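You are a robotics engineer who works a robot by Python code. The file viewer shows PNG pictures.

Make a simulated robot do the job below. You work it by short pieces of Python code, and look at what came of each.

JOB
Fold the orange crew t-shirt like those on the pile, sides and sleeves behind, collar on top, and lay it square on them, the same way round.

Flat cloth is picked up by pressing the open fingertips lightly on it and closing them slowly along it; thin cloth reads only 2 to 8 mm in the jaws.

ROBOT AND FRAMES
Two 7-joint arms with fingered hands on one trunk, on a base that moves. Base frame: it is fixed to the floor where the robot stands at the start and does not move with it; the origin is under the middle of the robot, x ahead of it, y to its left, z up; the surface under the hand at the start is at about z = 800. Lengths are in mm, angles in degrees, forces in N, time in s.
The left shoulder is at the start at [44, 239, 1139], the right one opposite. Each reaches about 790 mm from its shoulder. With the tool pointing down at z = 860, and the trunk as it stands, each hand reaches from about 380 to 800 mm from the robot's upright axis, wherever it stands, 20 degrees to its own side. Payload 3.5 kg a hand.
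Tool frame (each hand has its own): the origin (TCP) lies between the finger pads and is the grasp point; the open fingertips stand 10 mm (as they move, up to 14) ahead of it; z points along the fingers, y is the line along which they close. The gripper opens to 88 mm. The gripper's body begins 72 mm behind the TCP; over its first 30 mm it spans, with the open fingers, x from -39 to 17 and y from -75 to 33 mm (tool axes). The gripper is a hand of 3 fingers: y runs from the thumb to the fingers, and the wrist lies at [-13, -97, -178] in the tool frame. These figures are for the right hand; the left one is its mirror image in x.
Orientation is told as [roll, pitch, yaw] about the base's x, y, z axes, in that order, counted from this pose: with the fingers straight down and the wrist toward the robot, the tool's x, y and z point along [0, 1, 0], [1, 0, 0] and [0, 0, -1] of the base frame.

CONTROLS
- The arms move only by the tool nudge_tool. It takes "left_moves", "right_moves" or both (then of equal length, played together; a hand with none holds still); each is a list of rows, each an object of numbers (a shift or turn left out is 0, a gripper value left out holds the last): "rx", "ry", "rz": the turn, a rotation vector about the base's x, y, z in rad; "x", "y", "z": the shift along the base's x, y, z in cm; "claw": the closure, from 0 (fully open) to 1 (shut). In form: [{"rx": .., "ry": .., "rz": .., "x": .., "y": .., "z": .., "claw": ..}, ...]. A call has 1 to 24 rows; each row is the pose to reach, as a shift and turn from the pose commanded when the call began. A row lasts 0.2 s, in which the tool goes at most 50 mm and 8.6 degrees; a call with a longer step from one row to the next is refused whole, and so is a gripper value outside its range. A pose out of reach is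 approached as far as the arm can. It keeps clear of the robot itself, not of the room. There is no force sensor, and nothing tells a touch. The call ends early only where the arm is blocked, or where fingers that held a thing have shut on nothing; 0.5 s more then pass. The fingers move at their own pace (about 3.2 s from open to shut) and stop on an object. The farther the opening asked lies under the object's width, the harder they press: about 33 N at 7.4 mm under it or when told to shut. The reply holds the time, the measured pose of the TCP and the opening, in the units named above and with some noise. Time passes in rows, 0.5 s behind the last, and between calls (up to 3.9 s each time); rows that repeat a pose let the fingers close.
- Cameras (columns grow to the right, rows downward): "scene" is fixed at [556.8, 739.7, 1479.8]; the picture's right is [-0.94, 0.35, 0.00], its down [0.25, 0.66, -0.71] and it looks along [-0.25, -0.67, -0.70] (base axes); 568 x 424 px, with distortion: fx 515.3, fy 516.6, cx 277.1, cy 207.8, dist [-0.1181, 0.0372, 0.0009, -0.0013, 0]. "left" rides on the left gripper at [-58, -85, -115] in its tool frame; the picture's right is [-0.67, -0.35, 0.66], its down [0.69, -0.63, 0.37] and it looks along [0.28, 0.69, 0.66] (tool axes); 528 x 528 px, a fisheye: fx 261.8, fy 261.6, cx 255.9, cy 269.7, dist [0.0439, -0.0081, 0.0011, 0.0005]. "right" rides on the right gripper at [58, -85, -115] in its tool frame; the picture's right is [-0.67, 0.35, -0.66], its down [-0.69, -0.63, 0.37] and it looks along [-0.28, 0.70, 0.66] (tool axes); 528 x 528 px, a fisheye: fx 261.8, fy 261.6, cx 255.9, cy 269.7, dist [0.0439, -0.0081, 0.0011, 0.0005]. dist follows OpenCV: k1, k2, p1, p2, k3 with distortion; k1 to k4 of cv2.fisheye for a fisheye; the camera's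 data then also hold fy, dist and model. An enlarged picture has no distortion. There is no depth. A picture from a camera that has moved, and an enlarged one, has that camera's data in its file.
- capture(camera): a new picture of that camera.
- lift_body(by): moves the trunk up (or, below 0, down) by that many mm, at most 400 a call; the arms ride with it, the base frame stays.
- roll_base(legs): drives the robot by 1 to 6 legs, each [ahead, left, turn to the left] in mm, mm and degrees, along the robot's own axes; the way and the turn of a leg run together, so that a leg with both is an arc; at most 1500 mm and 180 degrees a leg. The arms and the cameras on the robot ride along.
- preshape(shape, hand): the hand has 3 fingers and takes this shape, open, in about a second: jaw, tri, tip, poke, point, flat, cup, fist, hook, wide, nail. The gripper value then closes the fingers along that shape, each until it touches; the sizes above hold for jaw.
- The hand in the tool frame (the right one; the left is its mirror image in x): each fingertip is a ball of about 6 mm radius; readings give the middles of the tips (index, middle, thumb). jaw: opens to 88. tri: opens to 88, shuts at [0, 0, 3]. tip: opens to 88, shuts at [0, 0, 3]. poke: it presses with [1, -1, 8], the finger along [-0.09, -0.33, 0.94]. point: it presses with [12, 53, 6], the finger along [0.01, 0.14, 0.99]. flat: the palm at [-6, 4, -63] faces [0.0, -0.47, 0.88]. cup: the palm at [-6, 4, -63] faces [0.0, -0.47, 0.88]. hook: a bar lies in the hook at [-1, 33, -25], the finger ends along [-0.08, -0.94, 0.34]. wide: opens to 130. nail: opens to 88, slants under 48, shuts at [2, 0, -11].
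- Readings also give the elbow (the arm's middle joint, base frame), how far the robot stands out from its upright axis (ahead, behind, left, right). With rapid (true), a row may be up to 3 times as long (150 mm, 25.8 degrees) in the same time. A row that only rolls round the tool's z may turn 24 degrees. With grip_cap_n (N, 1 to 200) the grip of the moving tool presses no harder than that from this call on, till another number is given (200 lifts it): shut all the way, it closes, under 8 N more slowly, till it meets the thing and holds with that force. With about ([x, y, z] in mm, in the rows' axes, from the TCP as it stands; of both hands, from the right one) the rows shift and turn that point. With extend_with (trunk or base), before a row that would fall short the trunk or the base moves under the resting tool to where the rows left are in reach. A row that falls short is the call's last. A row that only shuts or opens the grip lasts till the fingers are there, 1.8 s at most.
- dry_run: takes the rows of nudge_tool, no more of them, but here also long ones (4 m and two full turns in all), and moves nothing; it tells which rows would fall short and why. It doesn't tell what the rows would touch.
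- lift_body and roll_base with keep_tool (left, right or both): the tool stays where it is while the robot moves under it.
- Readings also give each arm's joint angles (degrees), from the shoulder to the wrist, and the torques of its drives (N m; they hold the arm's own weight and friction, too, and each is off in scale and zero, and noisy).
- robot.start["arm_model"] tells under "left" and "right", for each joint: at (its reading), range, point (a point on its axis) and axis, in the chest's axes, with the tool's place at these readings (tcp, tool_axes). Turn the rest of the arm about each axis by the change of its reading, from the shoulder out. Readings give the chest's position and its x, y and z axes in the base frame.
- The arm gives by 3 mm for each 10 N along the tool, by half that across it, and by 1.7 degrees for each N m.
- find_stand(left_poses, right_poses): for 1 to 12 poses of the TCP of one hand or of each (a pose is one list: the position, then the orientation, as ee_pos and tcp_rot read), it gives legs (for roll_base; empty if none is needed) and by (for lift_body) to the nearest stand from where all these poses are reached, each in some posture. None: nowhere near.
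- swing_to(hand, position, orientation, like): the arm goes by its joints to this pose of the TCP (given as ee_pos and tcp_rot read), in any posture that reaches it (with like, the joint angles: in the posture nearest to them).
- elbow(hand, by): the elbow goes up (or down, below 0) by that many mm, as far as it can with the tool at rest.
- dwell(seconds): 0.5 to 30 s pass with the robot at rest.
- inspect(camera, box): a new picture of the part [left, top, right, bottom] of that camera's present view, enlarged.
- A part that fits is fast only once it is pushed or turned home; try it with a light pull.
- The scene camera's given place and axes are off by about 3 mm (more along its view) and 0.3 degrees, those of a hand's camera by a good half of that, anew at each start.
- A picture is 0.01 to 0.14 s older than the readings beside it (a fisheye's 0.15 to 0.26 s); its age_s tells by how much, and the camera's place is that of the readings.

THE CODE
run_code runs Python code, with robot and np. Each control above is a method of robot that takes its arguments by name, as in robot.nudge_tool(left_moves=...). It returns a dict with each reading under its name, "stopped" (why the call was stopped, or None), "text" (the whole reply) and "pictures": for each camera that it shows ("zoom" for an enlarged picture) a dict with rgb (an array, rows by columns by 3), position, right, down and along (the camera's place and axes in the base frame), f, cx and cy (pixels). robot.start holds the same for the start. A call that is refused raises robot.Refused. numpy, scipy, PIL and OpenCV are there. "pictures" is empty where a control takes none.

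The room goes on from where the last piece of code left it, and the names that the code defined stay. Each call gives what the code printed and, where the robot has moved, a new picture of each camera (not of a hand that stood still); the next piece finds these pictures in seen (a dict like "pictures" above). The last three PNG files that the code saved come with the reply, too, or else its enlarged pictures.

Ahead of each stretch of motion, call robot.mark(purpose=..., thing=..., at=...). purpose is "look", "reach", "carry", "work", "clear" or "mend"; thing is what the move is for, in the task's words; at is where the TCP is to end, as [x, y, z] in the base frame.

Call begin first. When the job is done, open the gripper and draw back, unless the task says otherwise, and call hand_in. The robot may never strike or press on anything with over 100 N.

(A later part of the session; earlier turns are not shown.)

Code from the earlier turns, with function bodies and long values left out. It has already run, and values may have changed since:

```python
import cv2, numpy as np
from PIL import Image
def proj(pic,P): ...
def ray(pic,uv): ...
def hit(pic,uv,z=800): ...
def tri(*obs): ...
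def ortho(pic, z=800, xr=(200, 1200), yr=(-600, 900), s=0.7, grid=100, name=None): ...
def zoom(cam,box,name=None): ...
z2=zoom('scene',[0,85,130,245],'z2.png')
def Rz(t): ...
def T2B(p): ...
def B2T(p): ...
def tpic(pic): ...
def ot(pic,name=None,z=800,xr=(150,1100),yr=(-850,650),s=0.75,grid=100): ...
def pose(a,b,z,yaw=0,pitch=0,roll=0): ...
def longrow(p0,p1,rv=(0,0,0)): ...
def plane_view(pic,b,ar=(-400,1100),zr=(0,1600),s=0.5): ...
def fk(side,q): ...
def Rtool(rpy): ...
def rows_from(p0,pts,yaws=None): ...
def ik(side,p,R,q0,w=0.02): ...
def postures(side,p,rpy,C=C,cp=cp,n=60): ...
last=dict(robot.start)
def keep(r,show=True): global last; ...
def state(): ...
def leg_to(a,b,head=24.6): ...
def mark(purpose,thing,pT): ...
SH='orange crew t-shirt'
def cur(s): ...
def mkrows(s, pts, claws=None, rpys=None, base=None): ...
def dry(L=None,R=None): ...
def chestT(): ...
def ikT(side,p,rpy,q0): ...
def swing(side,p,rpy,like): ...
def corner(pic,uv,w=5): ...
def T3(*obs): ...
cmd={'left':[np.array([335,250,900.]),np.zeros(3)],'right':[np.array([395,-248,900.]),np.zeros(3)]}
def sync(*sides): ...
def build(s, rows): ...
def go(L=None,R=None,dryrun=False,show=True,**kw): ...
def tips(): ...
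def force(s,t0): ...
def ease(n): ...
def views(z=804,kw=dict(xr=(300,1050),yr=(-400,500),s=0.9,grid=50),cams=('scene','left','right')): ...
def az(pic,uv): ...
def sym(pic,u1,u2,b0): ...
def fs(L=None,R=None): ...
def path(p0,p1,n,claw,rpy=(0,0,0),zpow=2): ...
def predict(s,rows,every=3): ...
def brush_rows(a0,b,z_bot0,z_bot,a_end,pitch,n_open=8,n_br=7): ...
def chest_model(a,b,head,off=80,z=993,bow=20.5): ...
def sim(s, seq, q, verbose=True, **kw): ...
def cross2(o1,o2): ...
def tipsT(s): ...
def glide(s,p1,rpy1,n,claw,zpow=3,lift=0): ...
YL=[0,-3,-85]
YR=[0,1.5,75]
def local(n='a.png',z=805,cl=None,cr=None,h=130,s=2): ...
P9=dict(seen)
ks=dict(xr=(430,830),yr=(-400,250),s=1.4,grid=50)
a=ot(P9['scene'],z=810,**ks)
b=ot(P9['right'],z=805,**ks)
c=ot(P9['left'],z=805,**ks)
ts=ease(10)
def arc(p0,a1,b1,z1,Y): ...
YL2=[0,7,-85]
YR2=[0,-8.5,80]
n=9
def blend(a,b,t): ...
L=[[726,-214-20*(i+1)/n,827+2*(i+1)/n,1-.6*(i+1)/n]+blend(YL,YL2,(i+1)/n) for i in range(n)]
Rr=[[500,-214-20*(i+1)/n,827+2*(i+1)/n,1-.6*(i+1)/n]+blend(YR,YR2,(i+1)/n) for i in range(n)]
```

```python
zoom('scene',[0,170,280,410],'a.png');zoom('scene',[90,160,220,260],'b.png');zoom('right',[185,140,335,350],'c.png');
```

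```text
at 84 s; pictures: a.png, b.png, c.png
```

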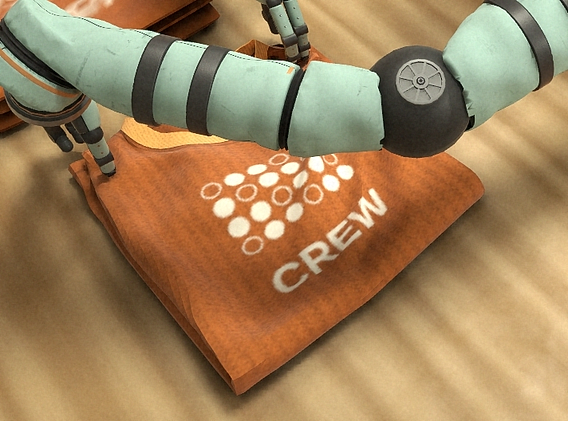

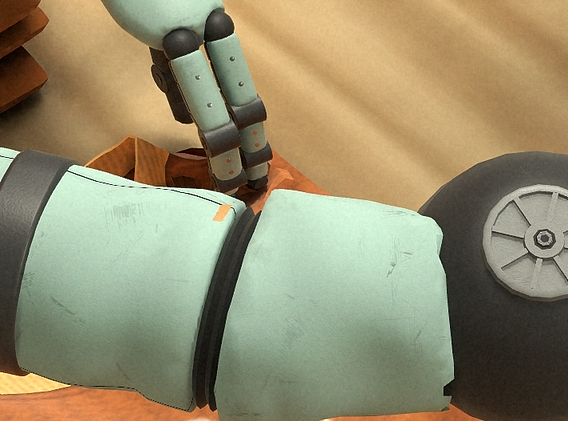

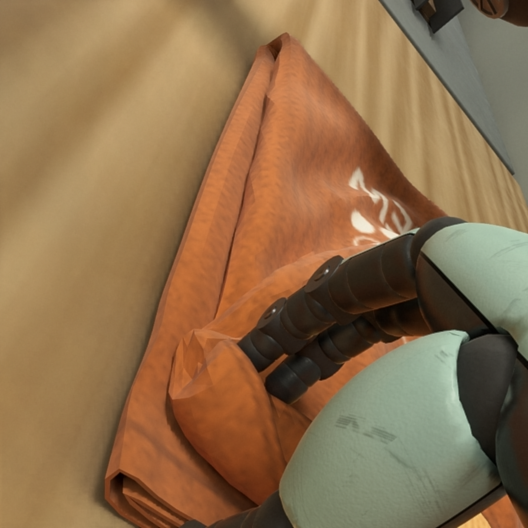

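```python
keep(robot.elbow(hand='right',by=70),False);sync('right');print(last['right_elbow'],cmd['right'])
L=[[727,-233,822,.4]+YL2,[728,-233,816,.4]+YL2,[728,-233,813,.4]+YL2,[728,-233,813,.4]+YL2]
Rr=[[501,-232,822,.4]+YR2,[502,-232,816,.4]+YR2,[502,-232,812.5,.4]+YR2,[502,-232,812.5,.4]+YR2]
cl=list(np.linspace(.4,.78,9)[1:])+[1,1,1,1,1]
sh=list(np.linspace(0,16,9)[1:]+1)+[19,21,22,22,22]
dz=list(np.linspace(0,-1,9)[1:])+[-1,-.5,0,0,0]
L+=[[728,-233+d,813+z,c]+YL2 for c,d,z in zip(cl,sh,dz)];Rr+=[[502,-232+d,812.5+z,c]+YR2 for c,d,z in zip(cl,sh,dz)]
go(L,Rr);tips();print(tipsT('left'),tipsT('right'))
zoom('left',[180,200,400,420],'a.png');zoom('right',[150,220,350,420],'b.png');
```

```text
[558.0, -402.0, 950.0] [array([ 499.66137419, -233.7120475 ,  828.6       ]), array([-0.1, -8.4, 80.1])]
left T [ 727.4 -211.9  814.6] rot [0.2, 6.9, -60.4] w 7.8 q [ 96.  34. -48.  57. 114. -93.  -7.] elb [528.  64. 954.]
right T [ 501.5 -210.3  816.3] rot [0.0, -8.8, 104.6] w 10.4 q [ 86.  53. -57. 116. 111. -64.   2.] elb [ 354. -582.  940.]
base T [  46.9 -125.1] 12.7 chest [ 123. -141.  993.] bow 20.5 t 89.1
left tips [[-5.2, 9.2, 4.0], [7.4, 9.9, 2.8], [-1.2, -2.8, 0.1]] tq [14.83, 5.37, 5.4, 1.33, -0.13, -0.18, -0.05]
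right tips [[4.3, 11.3, 3.5], [-8.6, 13.2, 2.9], [-0.3, -4.6, 0.2]] tq [8.15, 3.0, 3.2, 0.93, 0.05, -0.23, -0.05]
[[ 723.  -221.   809.5]
 [ 735.6 -220.8  810.7]
 [ 726.  -209.3  814.8]] [[ 499.3 -198.1  814.6]
 [ 512.3 -198.5  815.5]
 [ 501.  -214.8  815.4]]
at 89 s; pictures: scene, right, left, a.png, b.png
```

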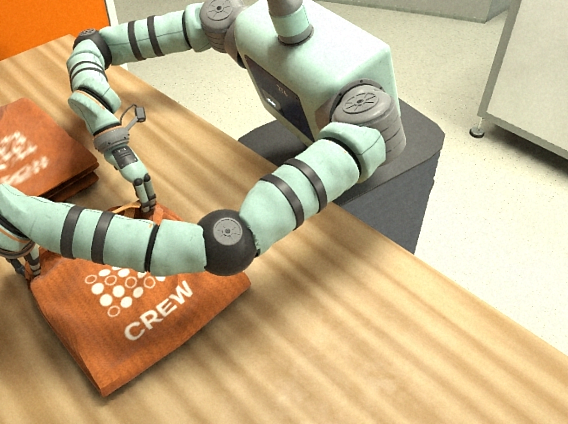

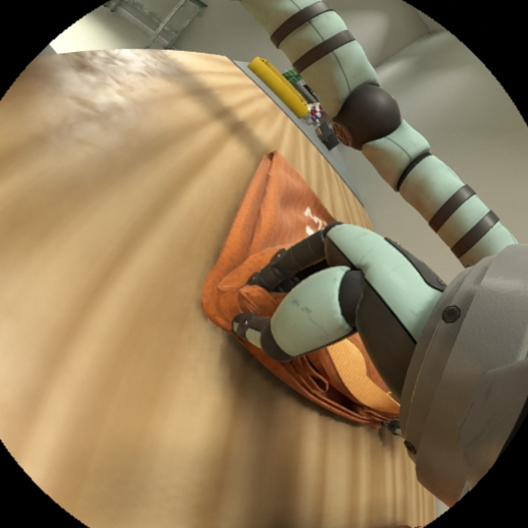

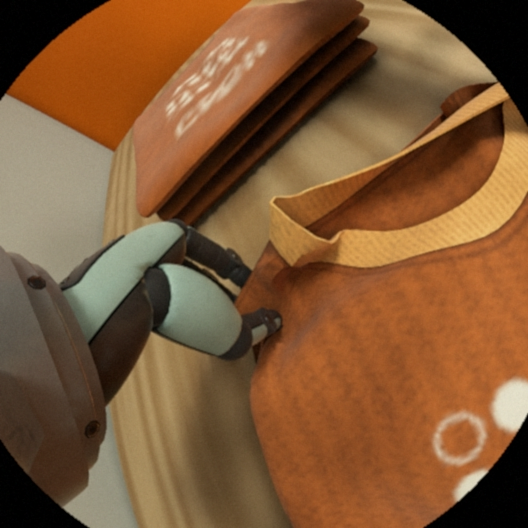

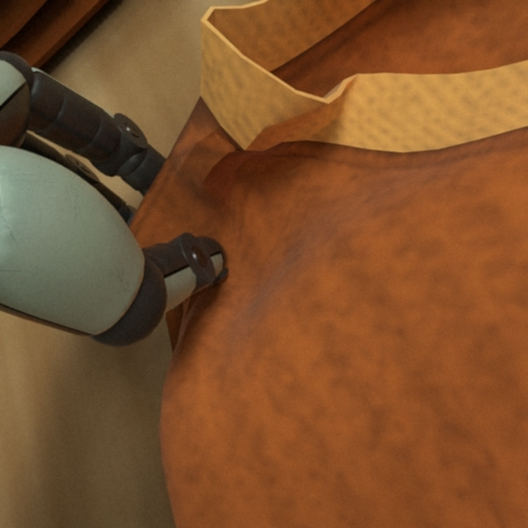

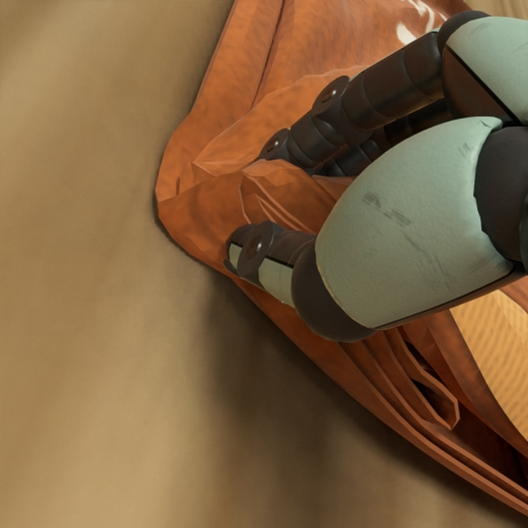

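```python
P10=robot.capture(camera='scene')['pictures']['scene']
mark('carry',SH,[766,-620,866])
ts=ease(7);YL3=[0,0,-85];YR3=[0,-4,80]
L=[[728+18*t*t,-211-45*t*t,813+85*np.sin(np.pi*t/2),1]+blend(YL2,YL3,t) for t in ts]
Rr=[[502+18*t*t,-210-46*t*t,813+85*np.sin(np.pi*t/2),1]+blend(YR2,YR3,t) for t in ts]
go(L,Rr,dryrun=True);go(L,Rr);tips()
zoom('scene',[0,150,280,410],'a.png');zoom('right',[150,220,450,500],'b.png')
ot(P10,'c.png',z=815,xr=(430,830),yr=(-400,250),s=1.4,grid=50);
```

```text
['every row is in reach']
left T [ 746.2 -256.5  898.7] rot [0.0, 0.1, -60.7] w 3.3 q [107.  27. -43.  39. 118. -95. -12.] elb [ 524.   10. 1006.]
right T [ 520.  -255.4  898.7] rot [0.0, -4.4, 104.4] w 7.0 q [ 96.  59. -53. 110. 130. -76.   1.] elb [ 348. -594. 1001.]
base T [  46.9 -125.1] 12.7 chest [ 124. -141.  993.] bow 20.6 t 91.5
left tips [[-6.1, 9.8, 3.3], [6.9, 4.6, 1.8], [-4.0, -3.1, 0.7]] tq [17.09, 6.22, 5.17, 3.19, 0.2, 0.57, -0.02]
right tips [[4.3, 10.8, 3.1], [-9.4, 11.6, 3.3], [-1.0, -5.9, 0.7]] tq [11.08, 3.43, 7.17, -0.11, 0.16, 0.22, 0.1]
at 92 s; pictures: scene, right, left, a.png, b.png, c.png
```

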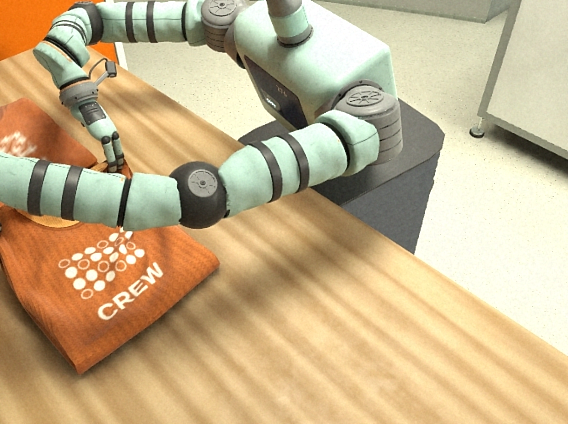

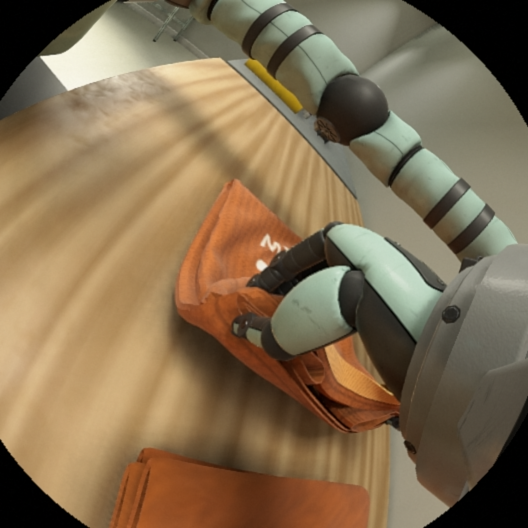

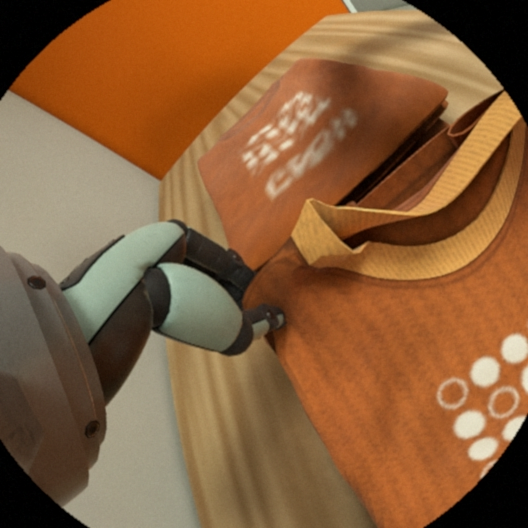

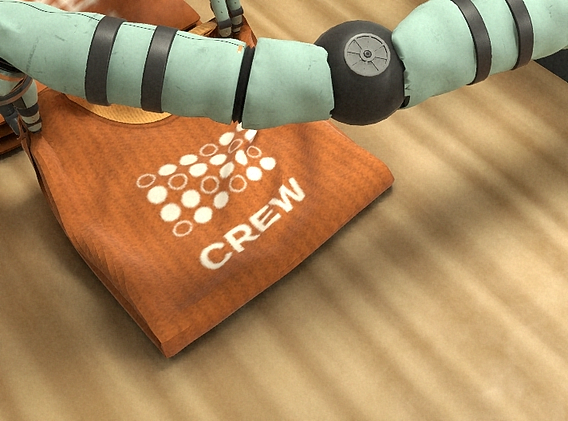

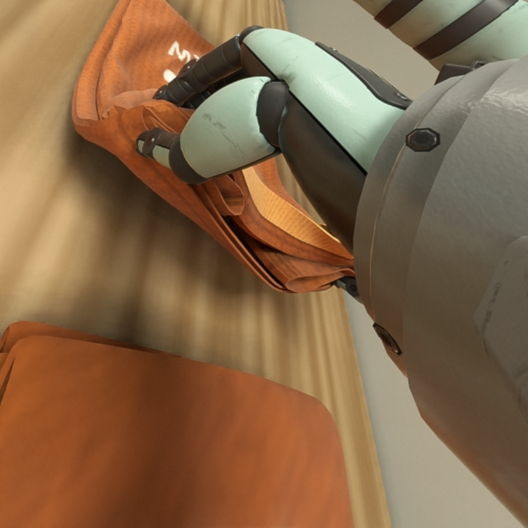

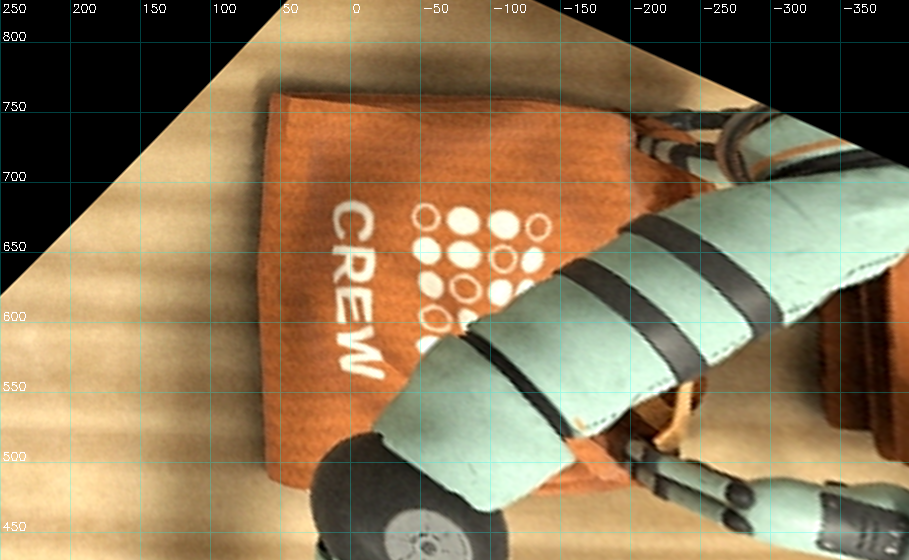

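```python
pr_=robot.capture(camera='right')['pictures']['right']
for u in((345,433),(375,428),(300,398),(390,422)):
    o,d=ray(tpic(pr_),u);print(u,[np.round(o+d*(b-o[1])/d[1]) for b in(-240,-255,-270)])
zoom('right',[300,350,430,480],'a.png');zoom('left',[330,70,528,270],'b.png');zoom('scene',[0,190,90,290],'c.png');
```

```text
(345, 433) [array([ 922., -240.,  736.]), array([ 848., -255.,  778.]), array([ 774., -270.,  819.])]
(375, 428) [array([ 907., -240.,  805.]), array([ 836., -255.,  836.]), array([ 764., -270.,  867.])]
(300, 398) [array([ 691., -240.,  803.]), array([ 653., -255.,  835.]), array([ 615., -270.,  866.])]
(390, 422) [array([ 877., -240.,  845.]), array([ 810., -255.,  870.]), array([ 744., -270.,  895.])]
at 92 s; pictures: a.png, b.png, c.png
```

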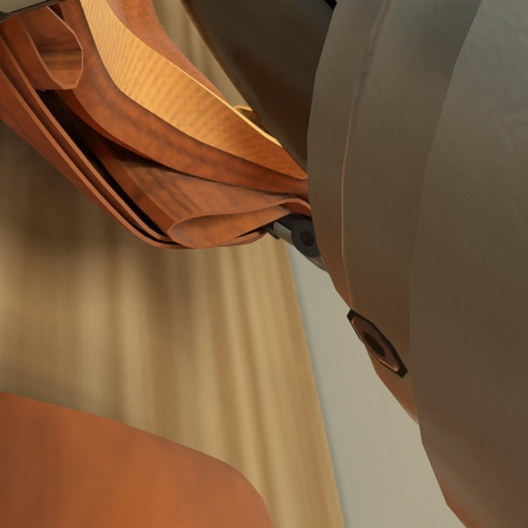

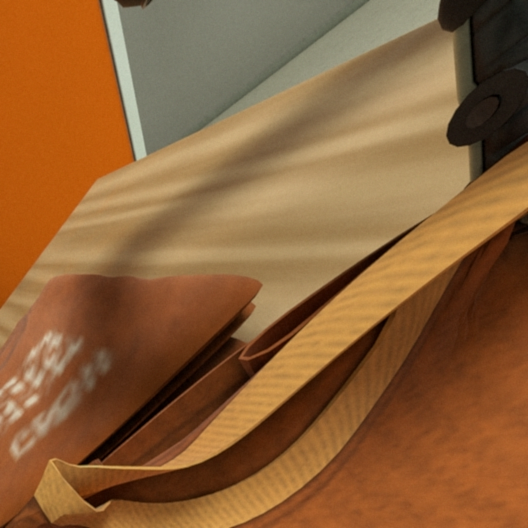

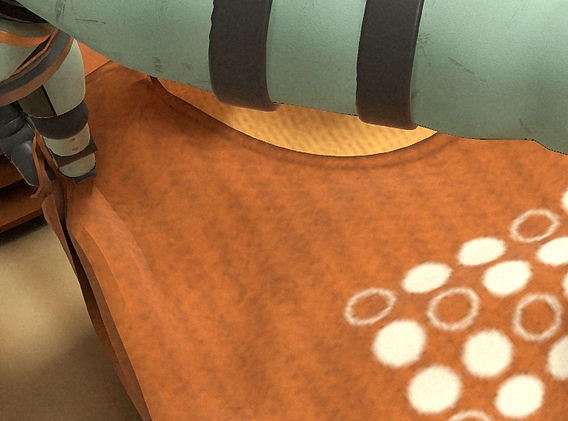

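```python
L=[[746,-258,912,1]+YL3,[746,-262,922,1]+YL3,[746,-266,926,1]+YL3]
Rr=[[520,-258,912,1]+YR3,[520,-262,922,1]+YR3,[520,-266,926,1]+YR3]
go(L,Rr,dryrun=True);r=go(L,Rr,show=False)
if not r['stopped']:
    h=last['robot x, y, heading'][2]
    keep(robot.roll_base(legs=[leg_to(72,-125-305,h)]));sync();tips()
zoom('scene',[0,60,200,260],'a.png');
```

```text
['every row is in reach']
left T [ 771.4 -569.3  926.6] rot [0.0, 0.1, -60.4] w 3.3 q [112.  24. -42.  32. 119. -98. -13.] elb [ 543. -313. 1029.]
right T [ 545.8 -569.9  926.6] rot [0.0, -4.2, 104.7] w 7.0 q [ 99.  61. -52. 109. 135. -80.   2.] elb [ 372. -902. 1017.]
base T [  71.1 -432.6] 13.0 chest [ 150. -447.  993.] bow 20.6 t 96.2
left tips [[-6.1, 9.8, 3.3], [6.9, 4.6, 1.8], [-4.0, -3.1, 0.7]] tq [16.98, 6.1, 4.56, 2.88, 0.24, 0.58, -0.01]
right tips [[4.3, 10.8, 3.1], [-9.4, 11.6, 3.3], [-0.3, -6.1, 1.3]] tq [11.2, 4.19, 6.5, -0.2, 0.25, 0.19, 0.03]
at 96 s; pictures: scene, right, left, a.png
```

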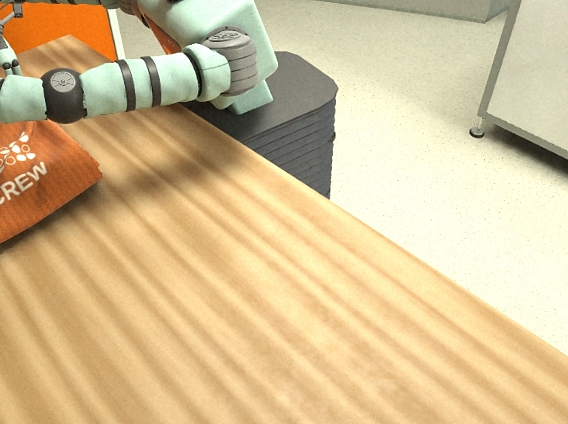

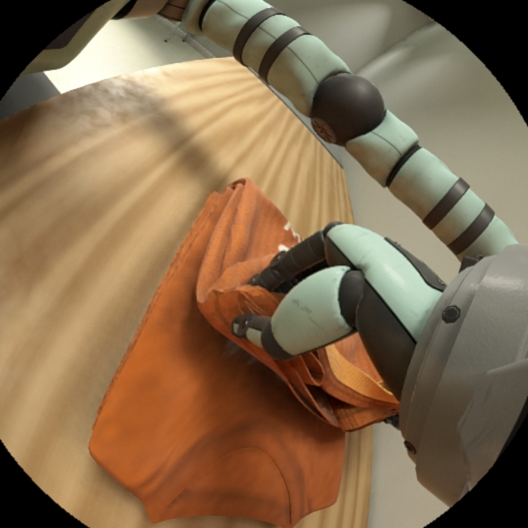

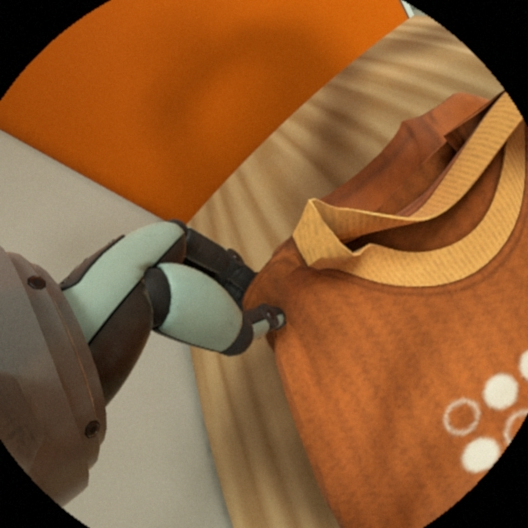

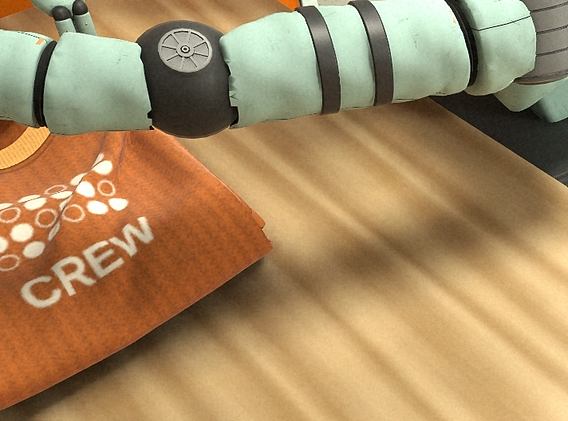

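```python
P11=dict(seen);kp=dict(xr=(460,840),yr=(-740,-260),s=1.5,grid=50)
zs=zoom('scene',[0,100,130,250])
ims=[ot(zs,z=847,**kp),ot(P11['right'],z=847,**kp),ot(z2,z=847,**kp),ot(P11['left'],z=847,**kp)]
Image.fromarray(np.vstack([np.hstack(ims[:2]),np.hstack(ims[2:])])).save('a.png')
zoom('right',[170,160,300,330],'b.png');
```

```text
at 96 s; pictures: a.png, b.png
```

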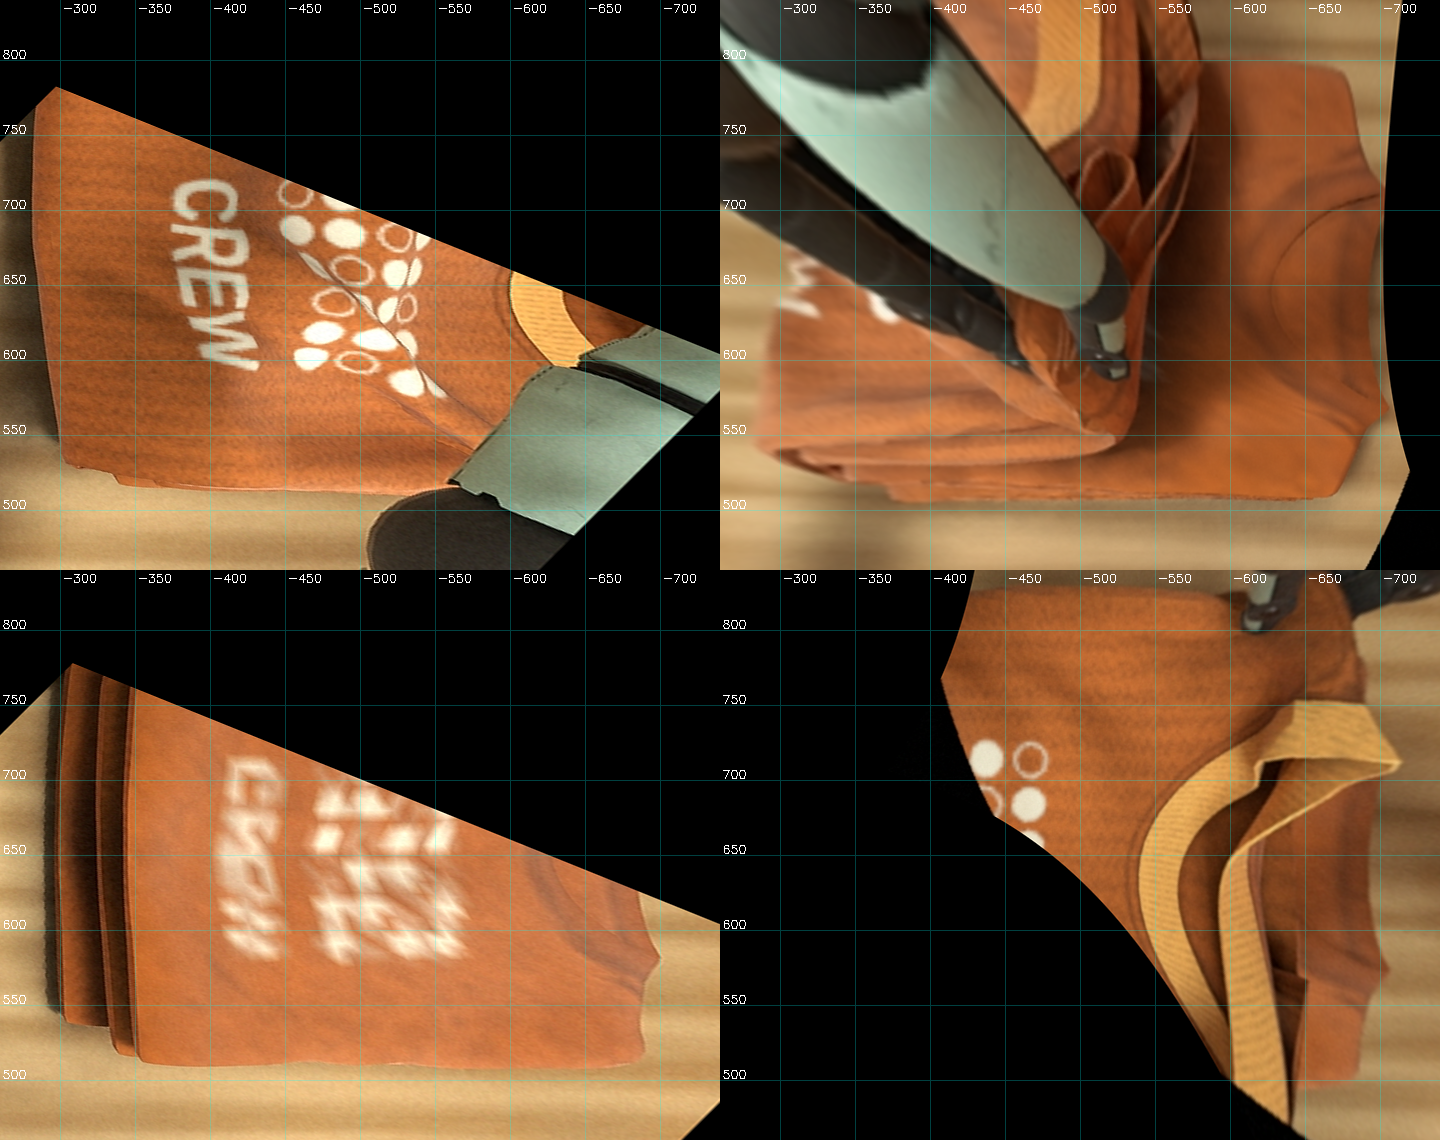

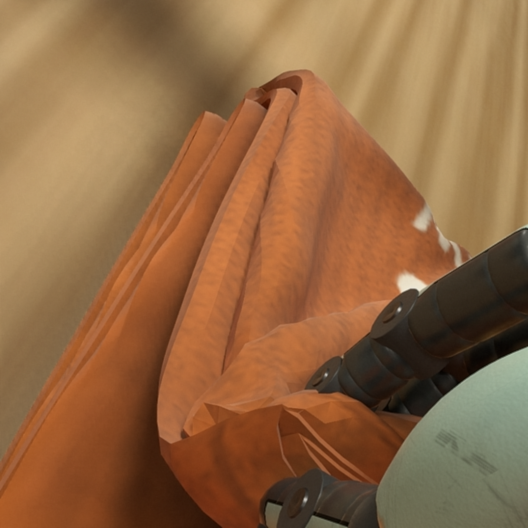

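```python
mark('carry',SH,[765,-632,867])
h=last['robot x, y, heading'][2]
keep(robot.roll_base(legs=[leg_to(68,-432.6-56,h)]));sync()
ts=ease(7);pL,pR=cmd['left'][0].copy(),cmd['right'][0].copy()
u=lambda t:t*t*(3-2*t)
L=[[pL[0]+(766-pL[0])*t,pL[1]+(-632-pL[1])*t,pL[2]+(867-pL[2])*u(t),1]+YL3 for t in ts]
Rr=[[pR[0]+(538-pR[0])*t,pR[1]+(-631-pR[1])*t,pR[2]+(868-pR[2])*u(t),1]+YR3 for t in ts]
go(L,Rr,dryrun=True);go(L,Rr);tips()
P12={c:robot.capture(camera=c)['pictures'][c] for c in('left','right')}
zs=zoom('scene',[0,90,130,240],'b.png')
ims=[ot(zs,z=857,**kp),ot(P12['right'],z=850,**kp),ot(z2,z=857,**kp),ot(P12['left'],z=857,**kp)]
Image.fromarray(np.vstack([np.hstack(ims[:2]),np.hstack(ims[2:])])).save('a.png')
```

```text
left T [ 768.6 -625.   926.5] rot [0.0, 0.1, -60.4] w 3.3 q [112.  24. -42.  32. 119. -98. -13.] elb [ 539. -369. 1029.]
right T [ 543.  -625.6  926.6] rot [0.0, -4.2, 104.7] w 7.0 q [ 99.  61. -52. 109. 135. -80.   2.] elb [ 370. -957. 1017.]
base T [  73.1 -485.9] 13.0 chest [ 147. -503.  993.] bow 20.6 t 97.7
['every row is in reach']
left T [ 763.9 -631.3  873.9] rot [0.2, -0.1, -60.3] w 3.3 q [105.  24. -43.  38. 115. -92. -14.] elb [ 543. -361.  992.]
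right T [ 537.3 -631.2  875. ] rot [-0.4, -4.5, 104.6] w 7.0 q [ 91.  61. -52. 112. 128. -75.  -2.] elb [ 360. -967.  985.]
base T [  73.1 -485.7] 13.0 chest [ 143. -503.  994.] bow 20.4 t 99.9
left tips [[-5.6, 10.3, 3.2], [6.9, 4.6, 1.8], [-3.5, -2.9, -0.2]] tq [8.17, 1.26, -0.44, 0.48, -0.34, -1.46, -0.06]
right tips [[4.3, 10.8, 3.1], [-9.4, 11.6, 3.3], [-2.3, -4.3, 1.2]] tq [4.66, 2.12, -1.2, 2.13, 0.27, -1.04, 0.04]
at 100 s; pictures: scene, right, left, b.png, a.png
```

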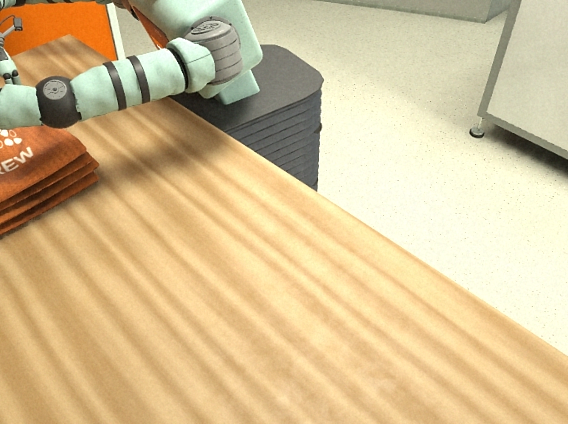

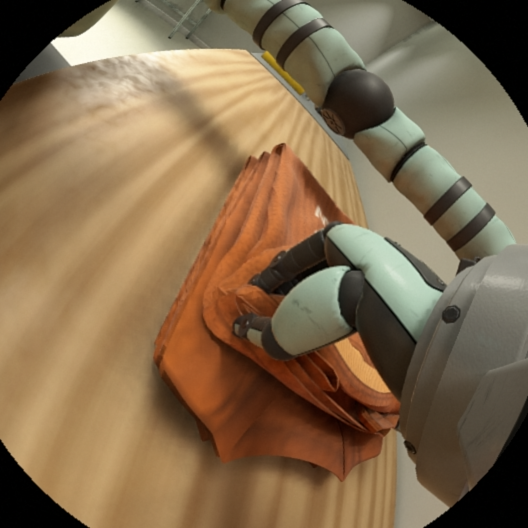

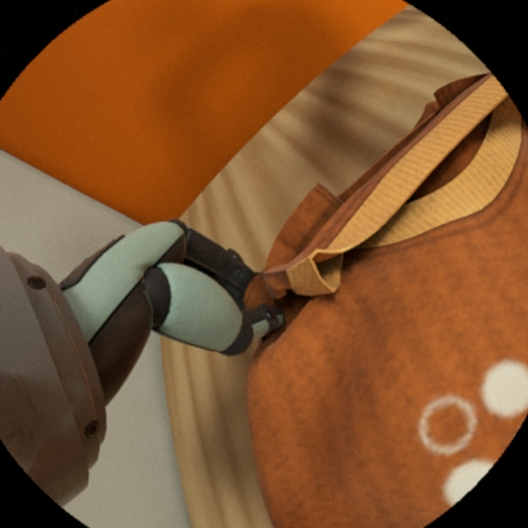

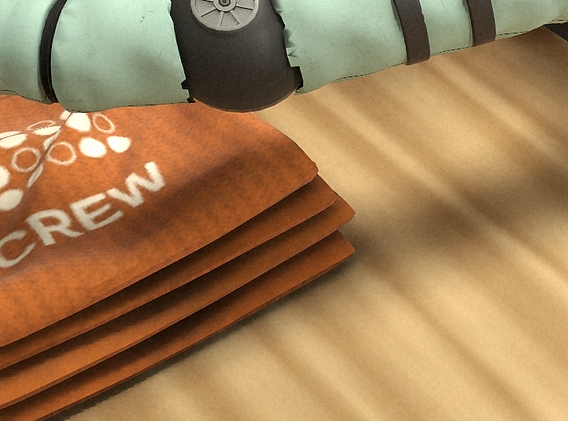

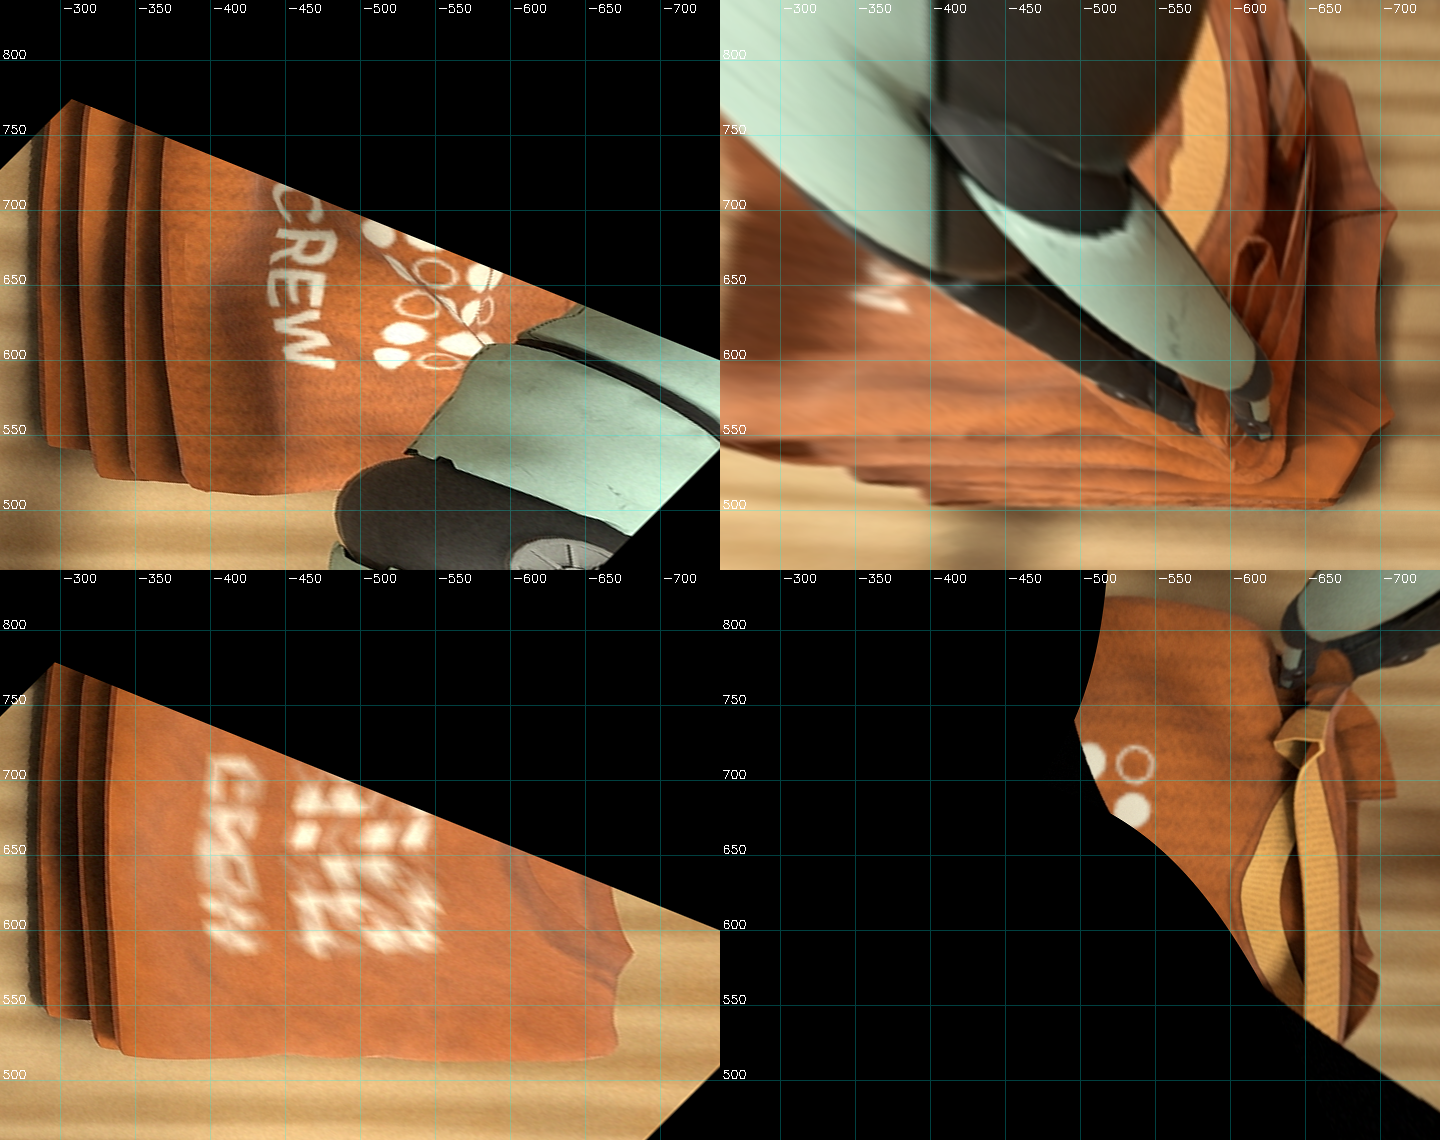

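```python
mark('clear',SH,[762,-655,883])
n=9
L=[[765,-632,877,1]+YL3]+[[765-3*(i+1)/n,-632-22*(i+1)/n,878+5*(i+1)/n,1-.55*(i+1)/n]+blend(YL3,[0,0,-82],(i+1)/n) for i in range(n)]
Rr=[[538,-631,878,1]+YR3]+[[538,-631-24*(i+1)/n,879+5*(i+1)/n,1-.55*(i+1)/n]+blend(YR3,[0,0,80],(i+1)/n) for i in range(n)]
go(L,Rr,dryrun=True);go(L,Rr);print(tipsT('left'),tipsT('right'))
zoom('scene',[0,90,130,240],'a.png');zoom('left',[200,60,528,430],'b.png');zoom('right',[140,130,420,490],'c.png');
```

```text
['every row is in reach']
left T [ 761.5 -654.6  882.6] rot [0.2, 0.0, -57.6] w 46.2 q [108.  22. -44.  37. 112. -90. -11.] elb [ 539. -377. 1001.]
right T [ 538.  -655.6  883.6] rot [-0.2, -0.2, 104.6] w 46.2 q [ 94.  64. -53. 112. 132. -80.  -1.] elb [ 355. -972. 1002.]
base T [  73.  -485.7] 13.0 chest [ 146. -504.  993.] bow 20.6 t 102.5
[[ 760.5 -685.9  879.1]
 [ 775.5 -682.   880.2]
 [ 757.3 -624.9  880.5]] [[ 537.7 -626.   880.9]
 [ 552.4 -627.7  880.3]
 [ 533.7 -685.4  880. ]]
at 103 s; pictures: scene, right, left, a.png, b.png, c.png
```

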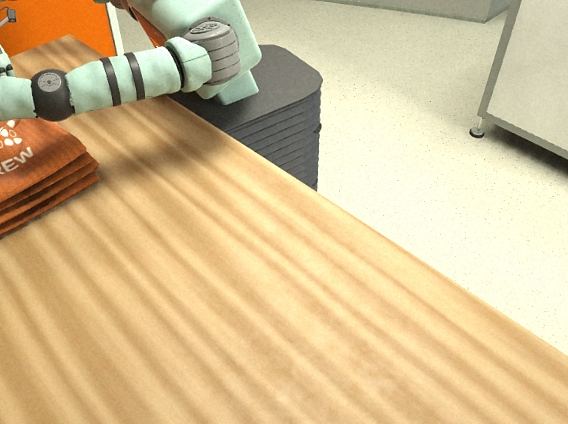

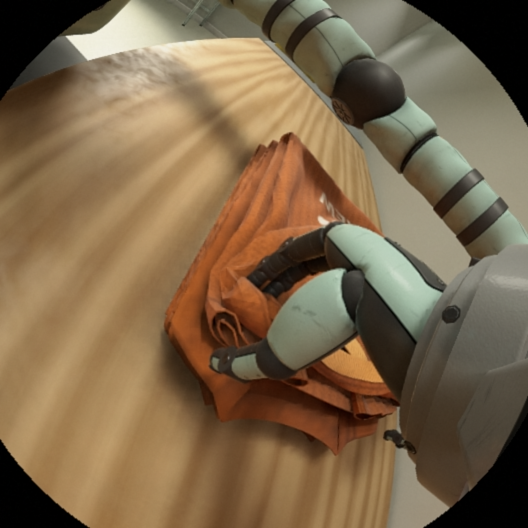

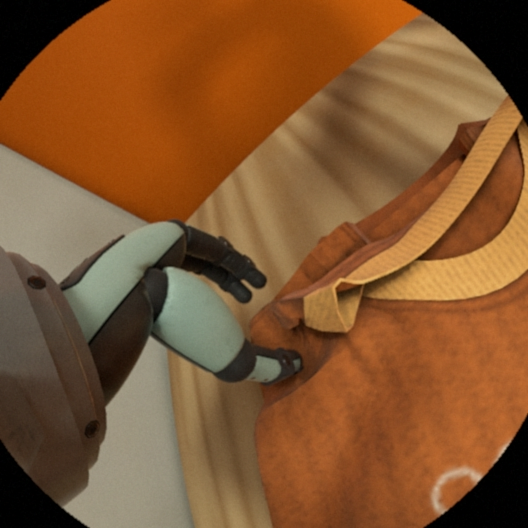

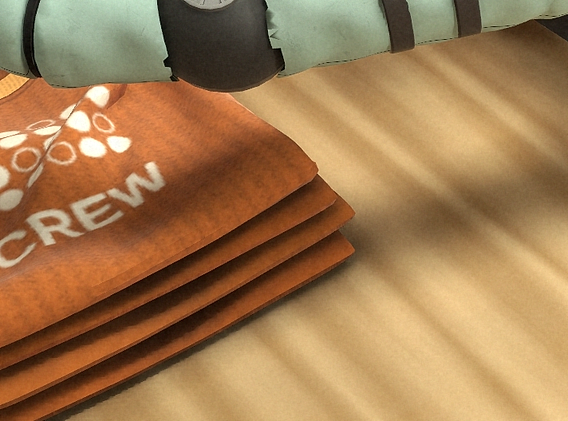

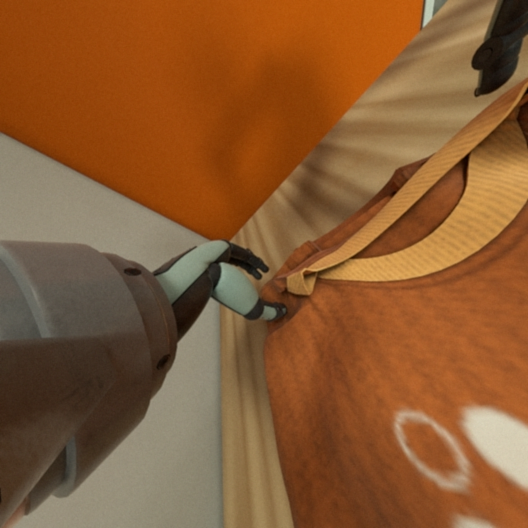

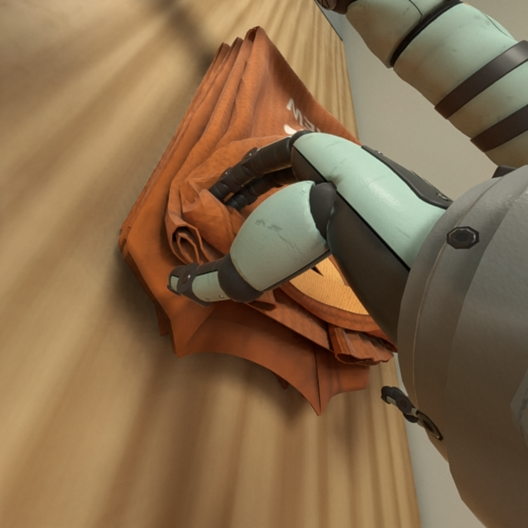

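```python
mark('work',SH,[770,-718,882])
ts=ease(8)
L=[[762+10*t,-654-64*t,881,.45,16*t,0,-82] for t in ts]+[[770,-724,892,.45,17,0,-82],[760,-722,915,.45,17,0,-80],[740,-710,945,.4,15,0,-76]]
Rr=[[538-14*t,-655-66*t,881,.45,0,0,80] for t in ts]+[[522,-727,892,.45,0,0,80],[517,-726,915,.45,0,0,78],[505,-715,945,.4,0,0,74]]
predict('left',L,4);predict('right',Rr,4)
r=go(L,Rr,dryrun=True)
if 'every row' in r['text']:
    go(L,Rr)
    zoom('scene',[0,80,130,240],'a.png');zoom('left',[250,100,528,500],'b.png');zoom('right',[130,100,420,420],'c.png');
```

```text
left [ 767. -686.  881.] [109.  18. -47.  35. 105. -82. -14.] elb [ 535. -400. 1002.] 0.0
left [ 772. -718.  881.] [112.  14. -50.  32.  97. -74. -17.] elb [ 524. -424. 1007.] 0.0
left [ 740 -710  945] [114.  21. -52.  49.  98. -83.   6.] elb [ 535. -395. 1031.] 0.0
right [ 531. -688.  881.] [ 91.  68. -52. 112. 135. -81.  -5.] elb [ 336. -993.  998.] 0.0
right [ 524. -721.  881.] [ 88.  74. -50. 112. 139. -82. -10.] elb [  312. -1009.  1001.] 0.0
right [ 505 -715  945] [ 97.  78. -49. 116. 144. -84.   2.] elb [  301. -1011.  1039.] 0.0
['every row is in reach']
left T [ 740.4 -709.8  944.1] rot [14.9, 0.2, -51.4] w 51.4 q [115.  21. -53.  49.  99. -83.   6.] elb [ 532. -391. 1036.]
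right T [ 505.1 -715.1  944.6] rot [0.1, -0.1, 98.8] w 51.8 q [ 96.  78. -48. 116. 144. -85.   2.] elb [  296. -1008.  1040.]
base T [  73.  -485.7] 13.0 chest [ 146. -504.  992.] bow 20.7 t 106.2
at 106 s; pictures: scene, right, left, a.png, b.png, c.png
```

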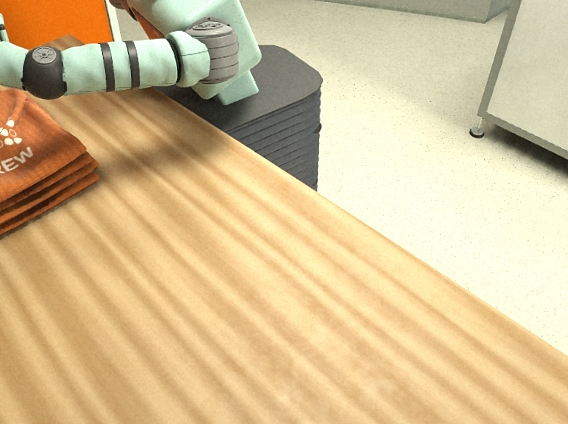

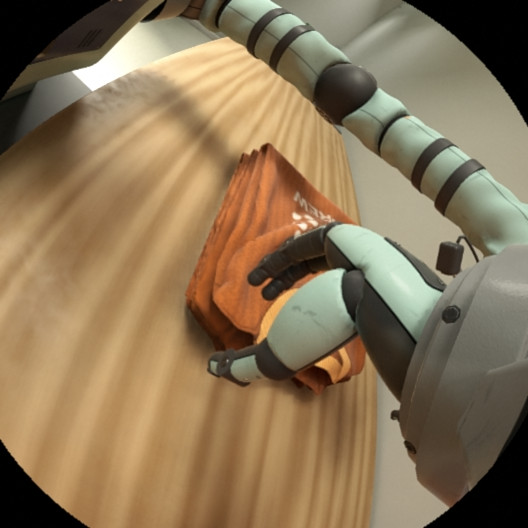

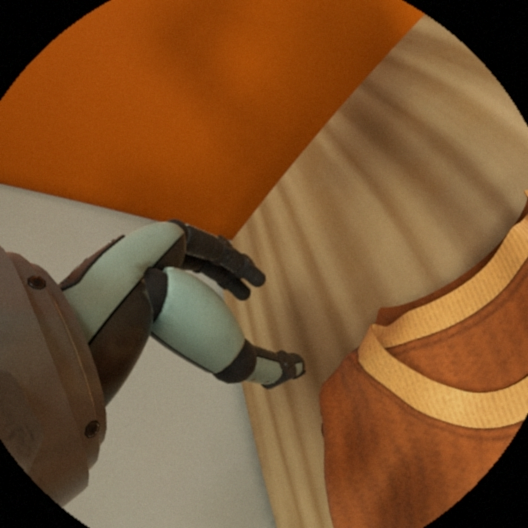

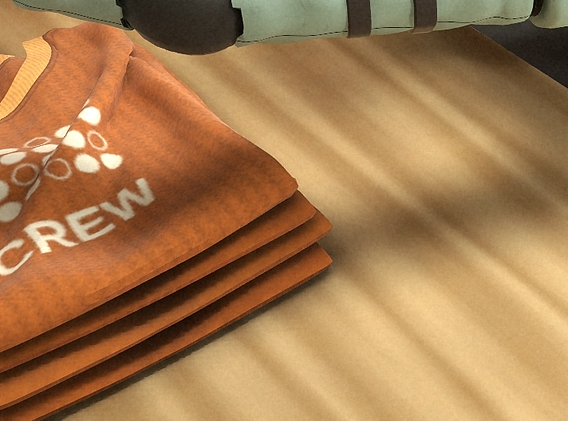

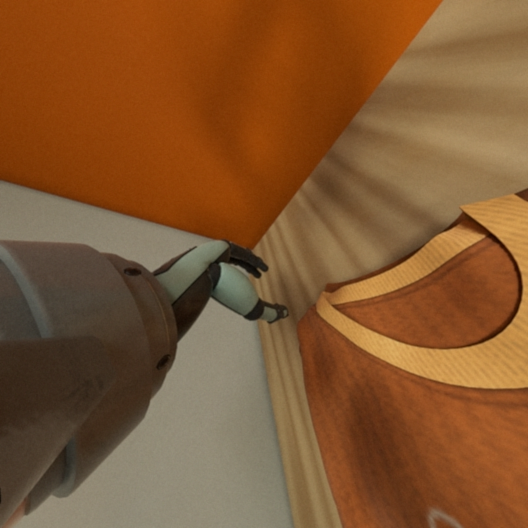

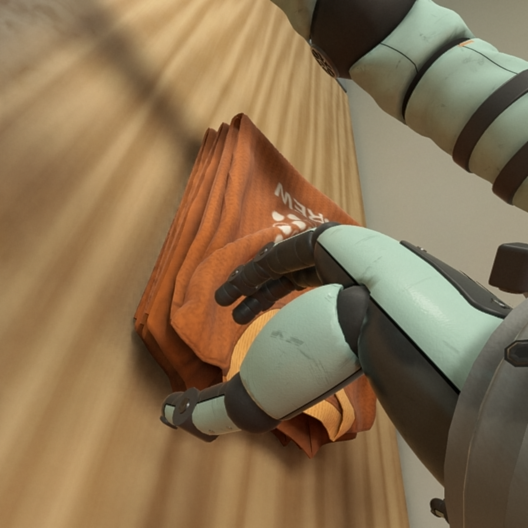

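```python
mark('clear',SH,[540,-300,1020])
L=glide('left',[540,-300,1020],[0,0,-15],16,.3,zpow=0.8);Rr=glide('right',[490,-720,1020],[0,0,15],16,.3,zpow=0.8)
predict('left',L,4);predict('right',Rr,8)
r=go(L,Rr,dryrun=True)
if 'every row' in r['text']:
    go(L,Rr)
    P13={c:robot.capture(camera=c)['pictures'][c] for c in('left','right')}
    kp=dict(xr=(460,850),yr=(-760,-290),s=1.5,grid=50)
    Image.fromarray(np.hstack([ot(P13['left'],z=868,**kp),ot(P13['right'],z=868,**kp)])).save('a.png')
    zoom('scene',[0,70,130,240],'b.png');
```

```text
left [ 687. -602.  970.] [111.  45. -56.  88. 103. -93.  44.] elb [ 551. -269. 1047.] 0.0
left [ 623. -470.  988.] [112.  72. -56. 117. 114. -99.  73.] elb [ 503. -142. 1080.] 0.0
left [ 567. -354. 1005.] [ 113.   99.  -53.  132.  127. -100.   83.] elb [ 401.  -47. 1099.] 0.0
left [ 540. -300. 1020.] [ 114.  112.  -51.  134.  134. -100.   83.] elb [ 334.  -18. 1100.] 0.1
right [ 496. -718.  988.] [110.  85. -53. 125. 129. -82.  45.] elb [  271. -1014.  1082.] 0.0
right [ 490. -720. 1020.] [124.  84. -60. 128. 127. -95.  80.] elb [  271. -1001.  1116.] 0.0
['every row is in reach']
left T [ 539.6 -299.8 1020.1] rot [0.2, 0.0, 9.8] w 60.3 q [ 115.  111.  -51.  134.  135. -102.   85.] elb [ 337.  -16. 1100.]
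right T [ 490.  -720.2 1020.4] rot [0.0, 0.0, 39.6] w 60.7 q [123.  85. -59. 128. 128. -96.  80.] elb [ 266. -999. 1117.]
base T [  73.  -485.7] 13.0 chest [ 145. -502.  992.] bow 20.6 t 110.6
at 111 s; pictures: scene, right, left, a.png, b.png
```

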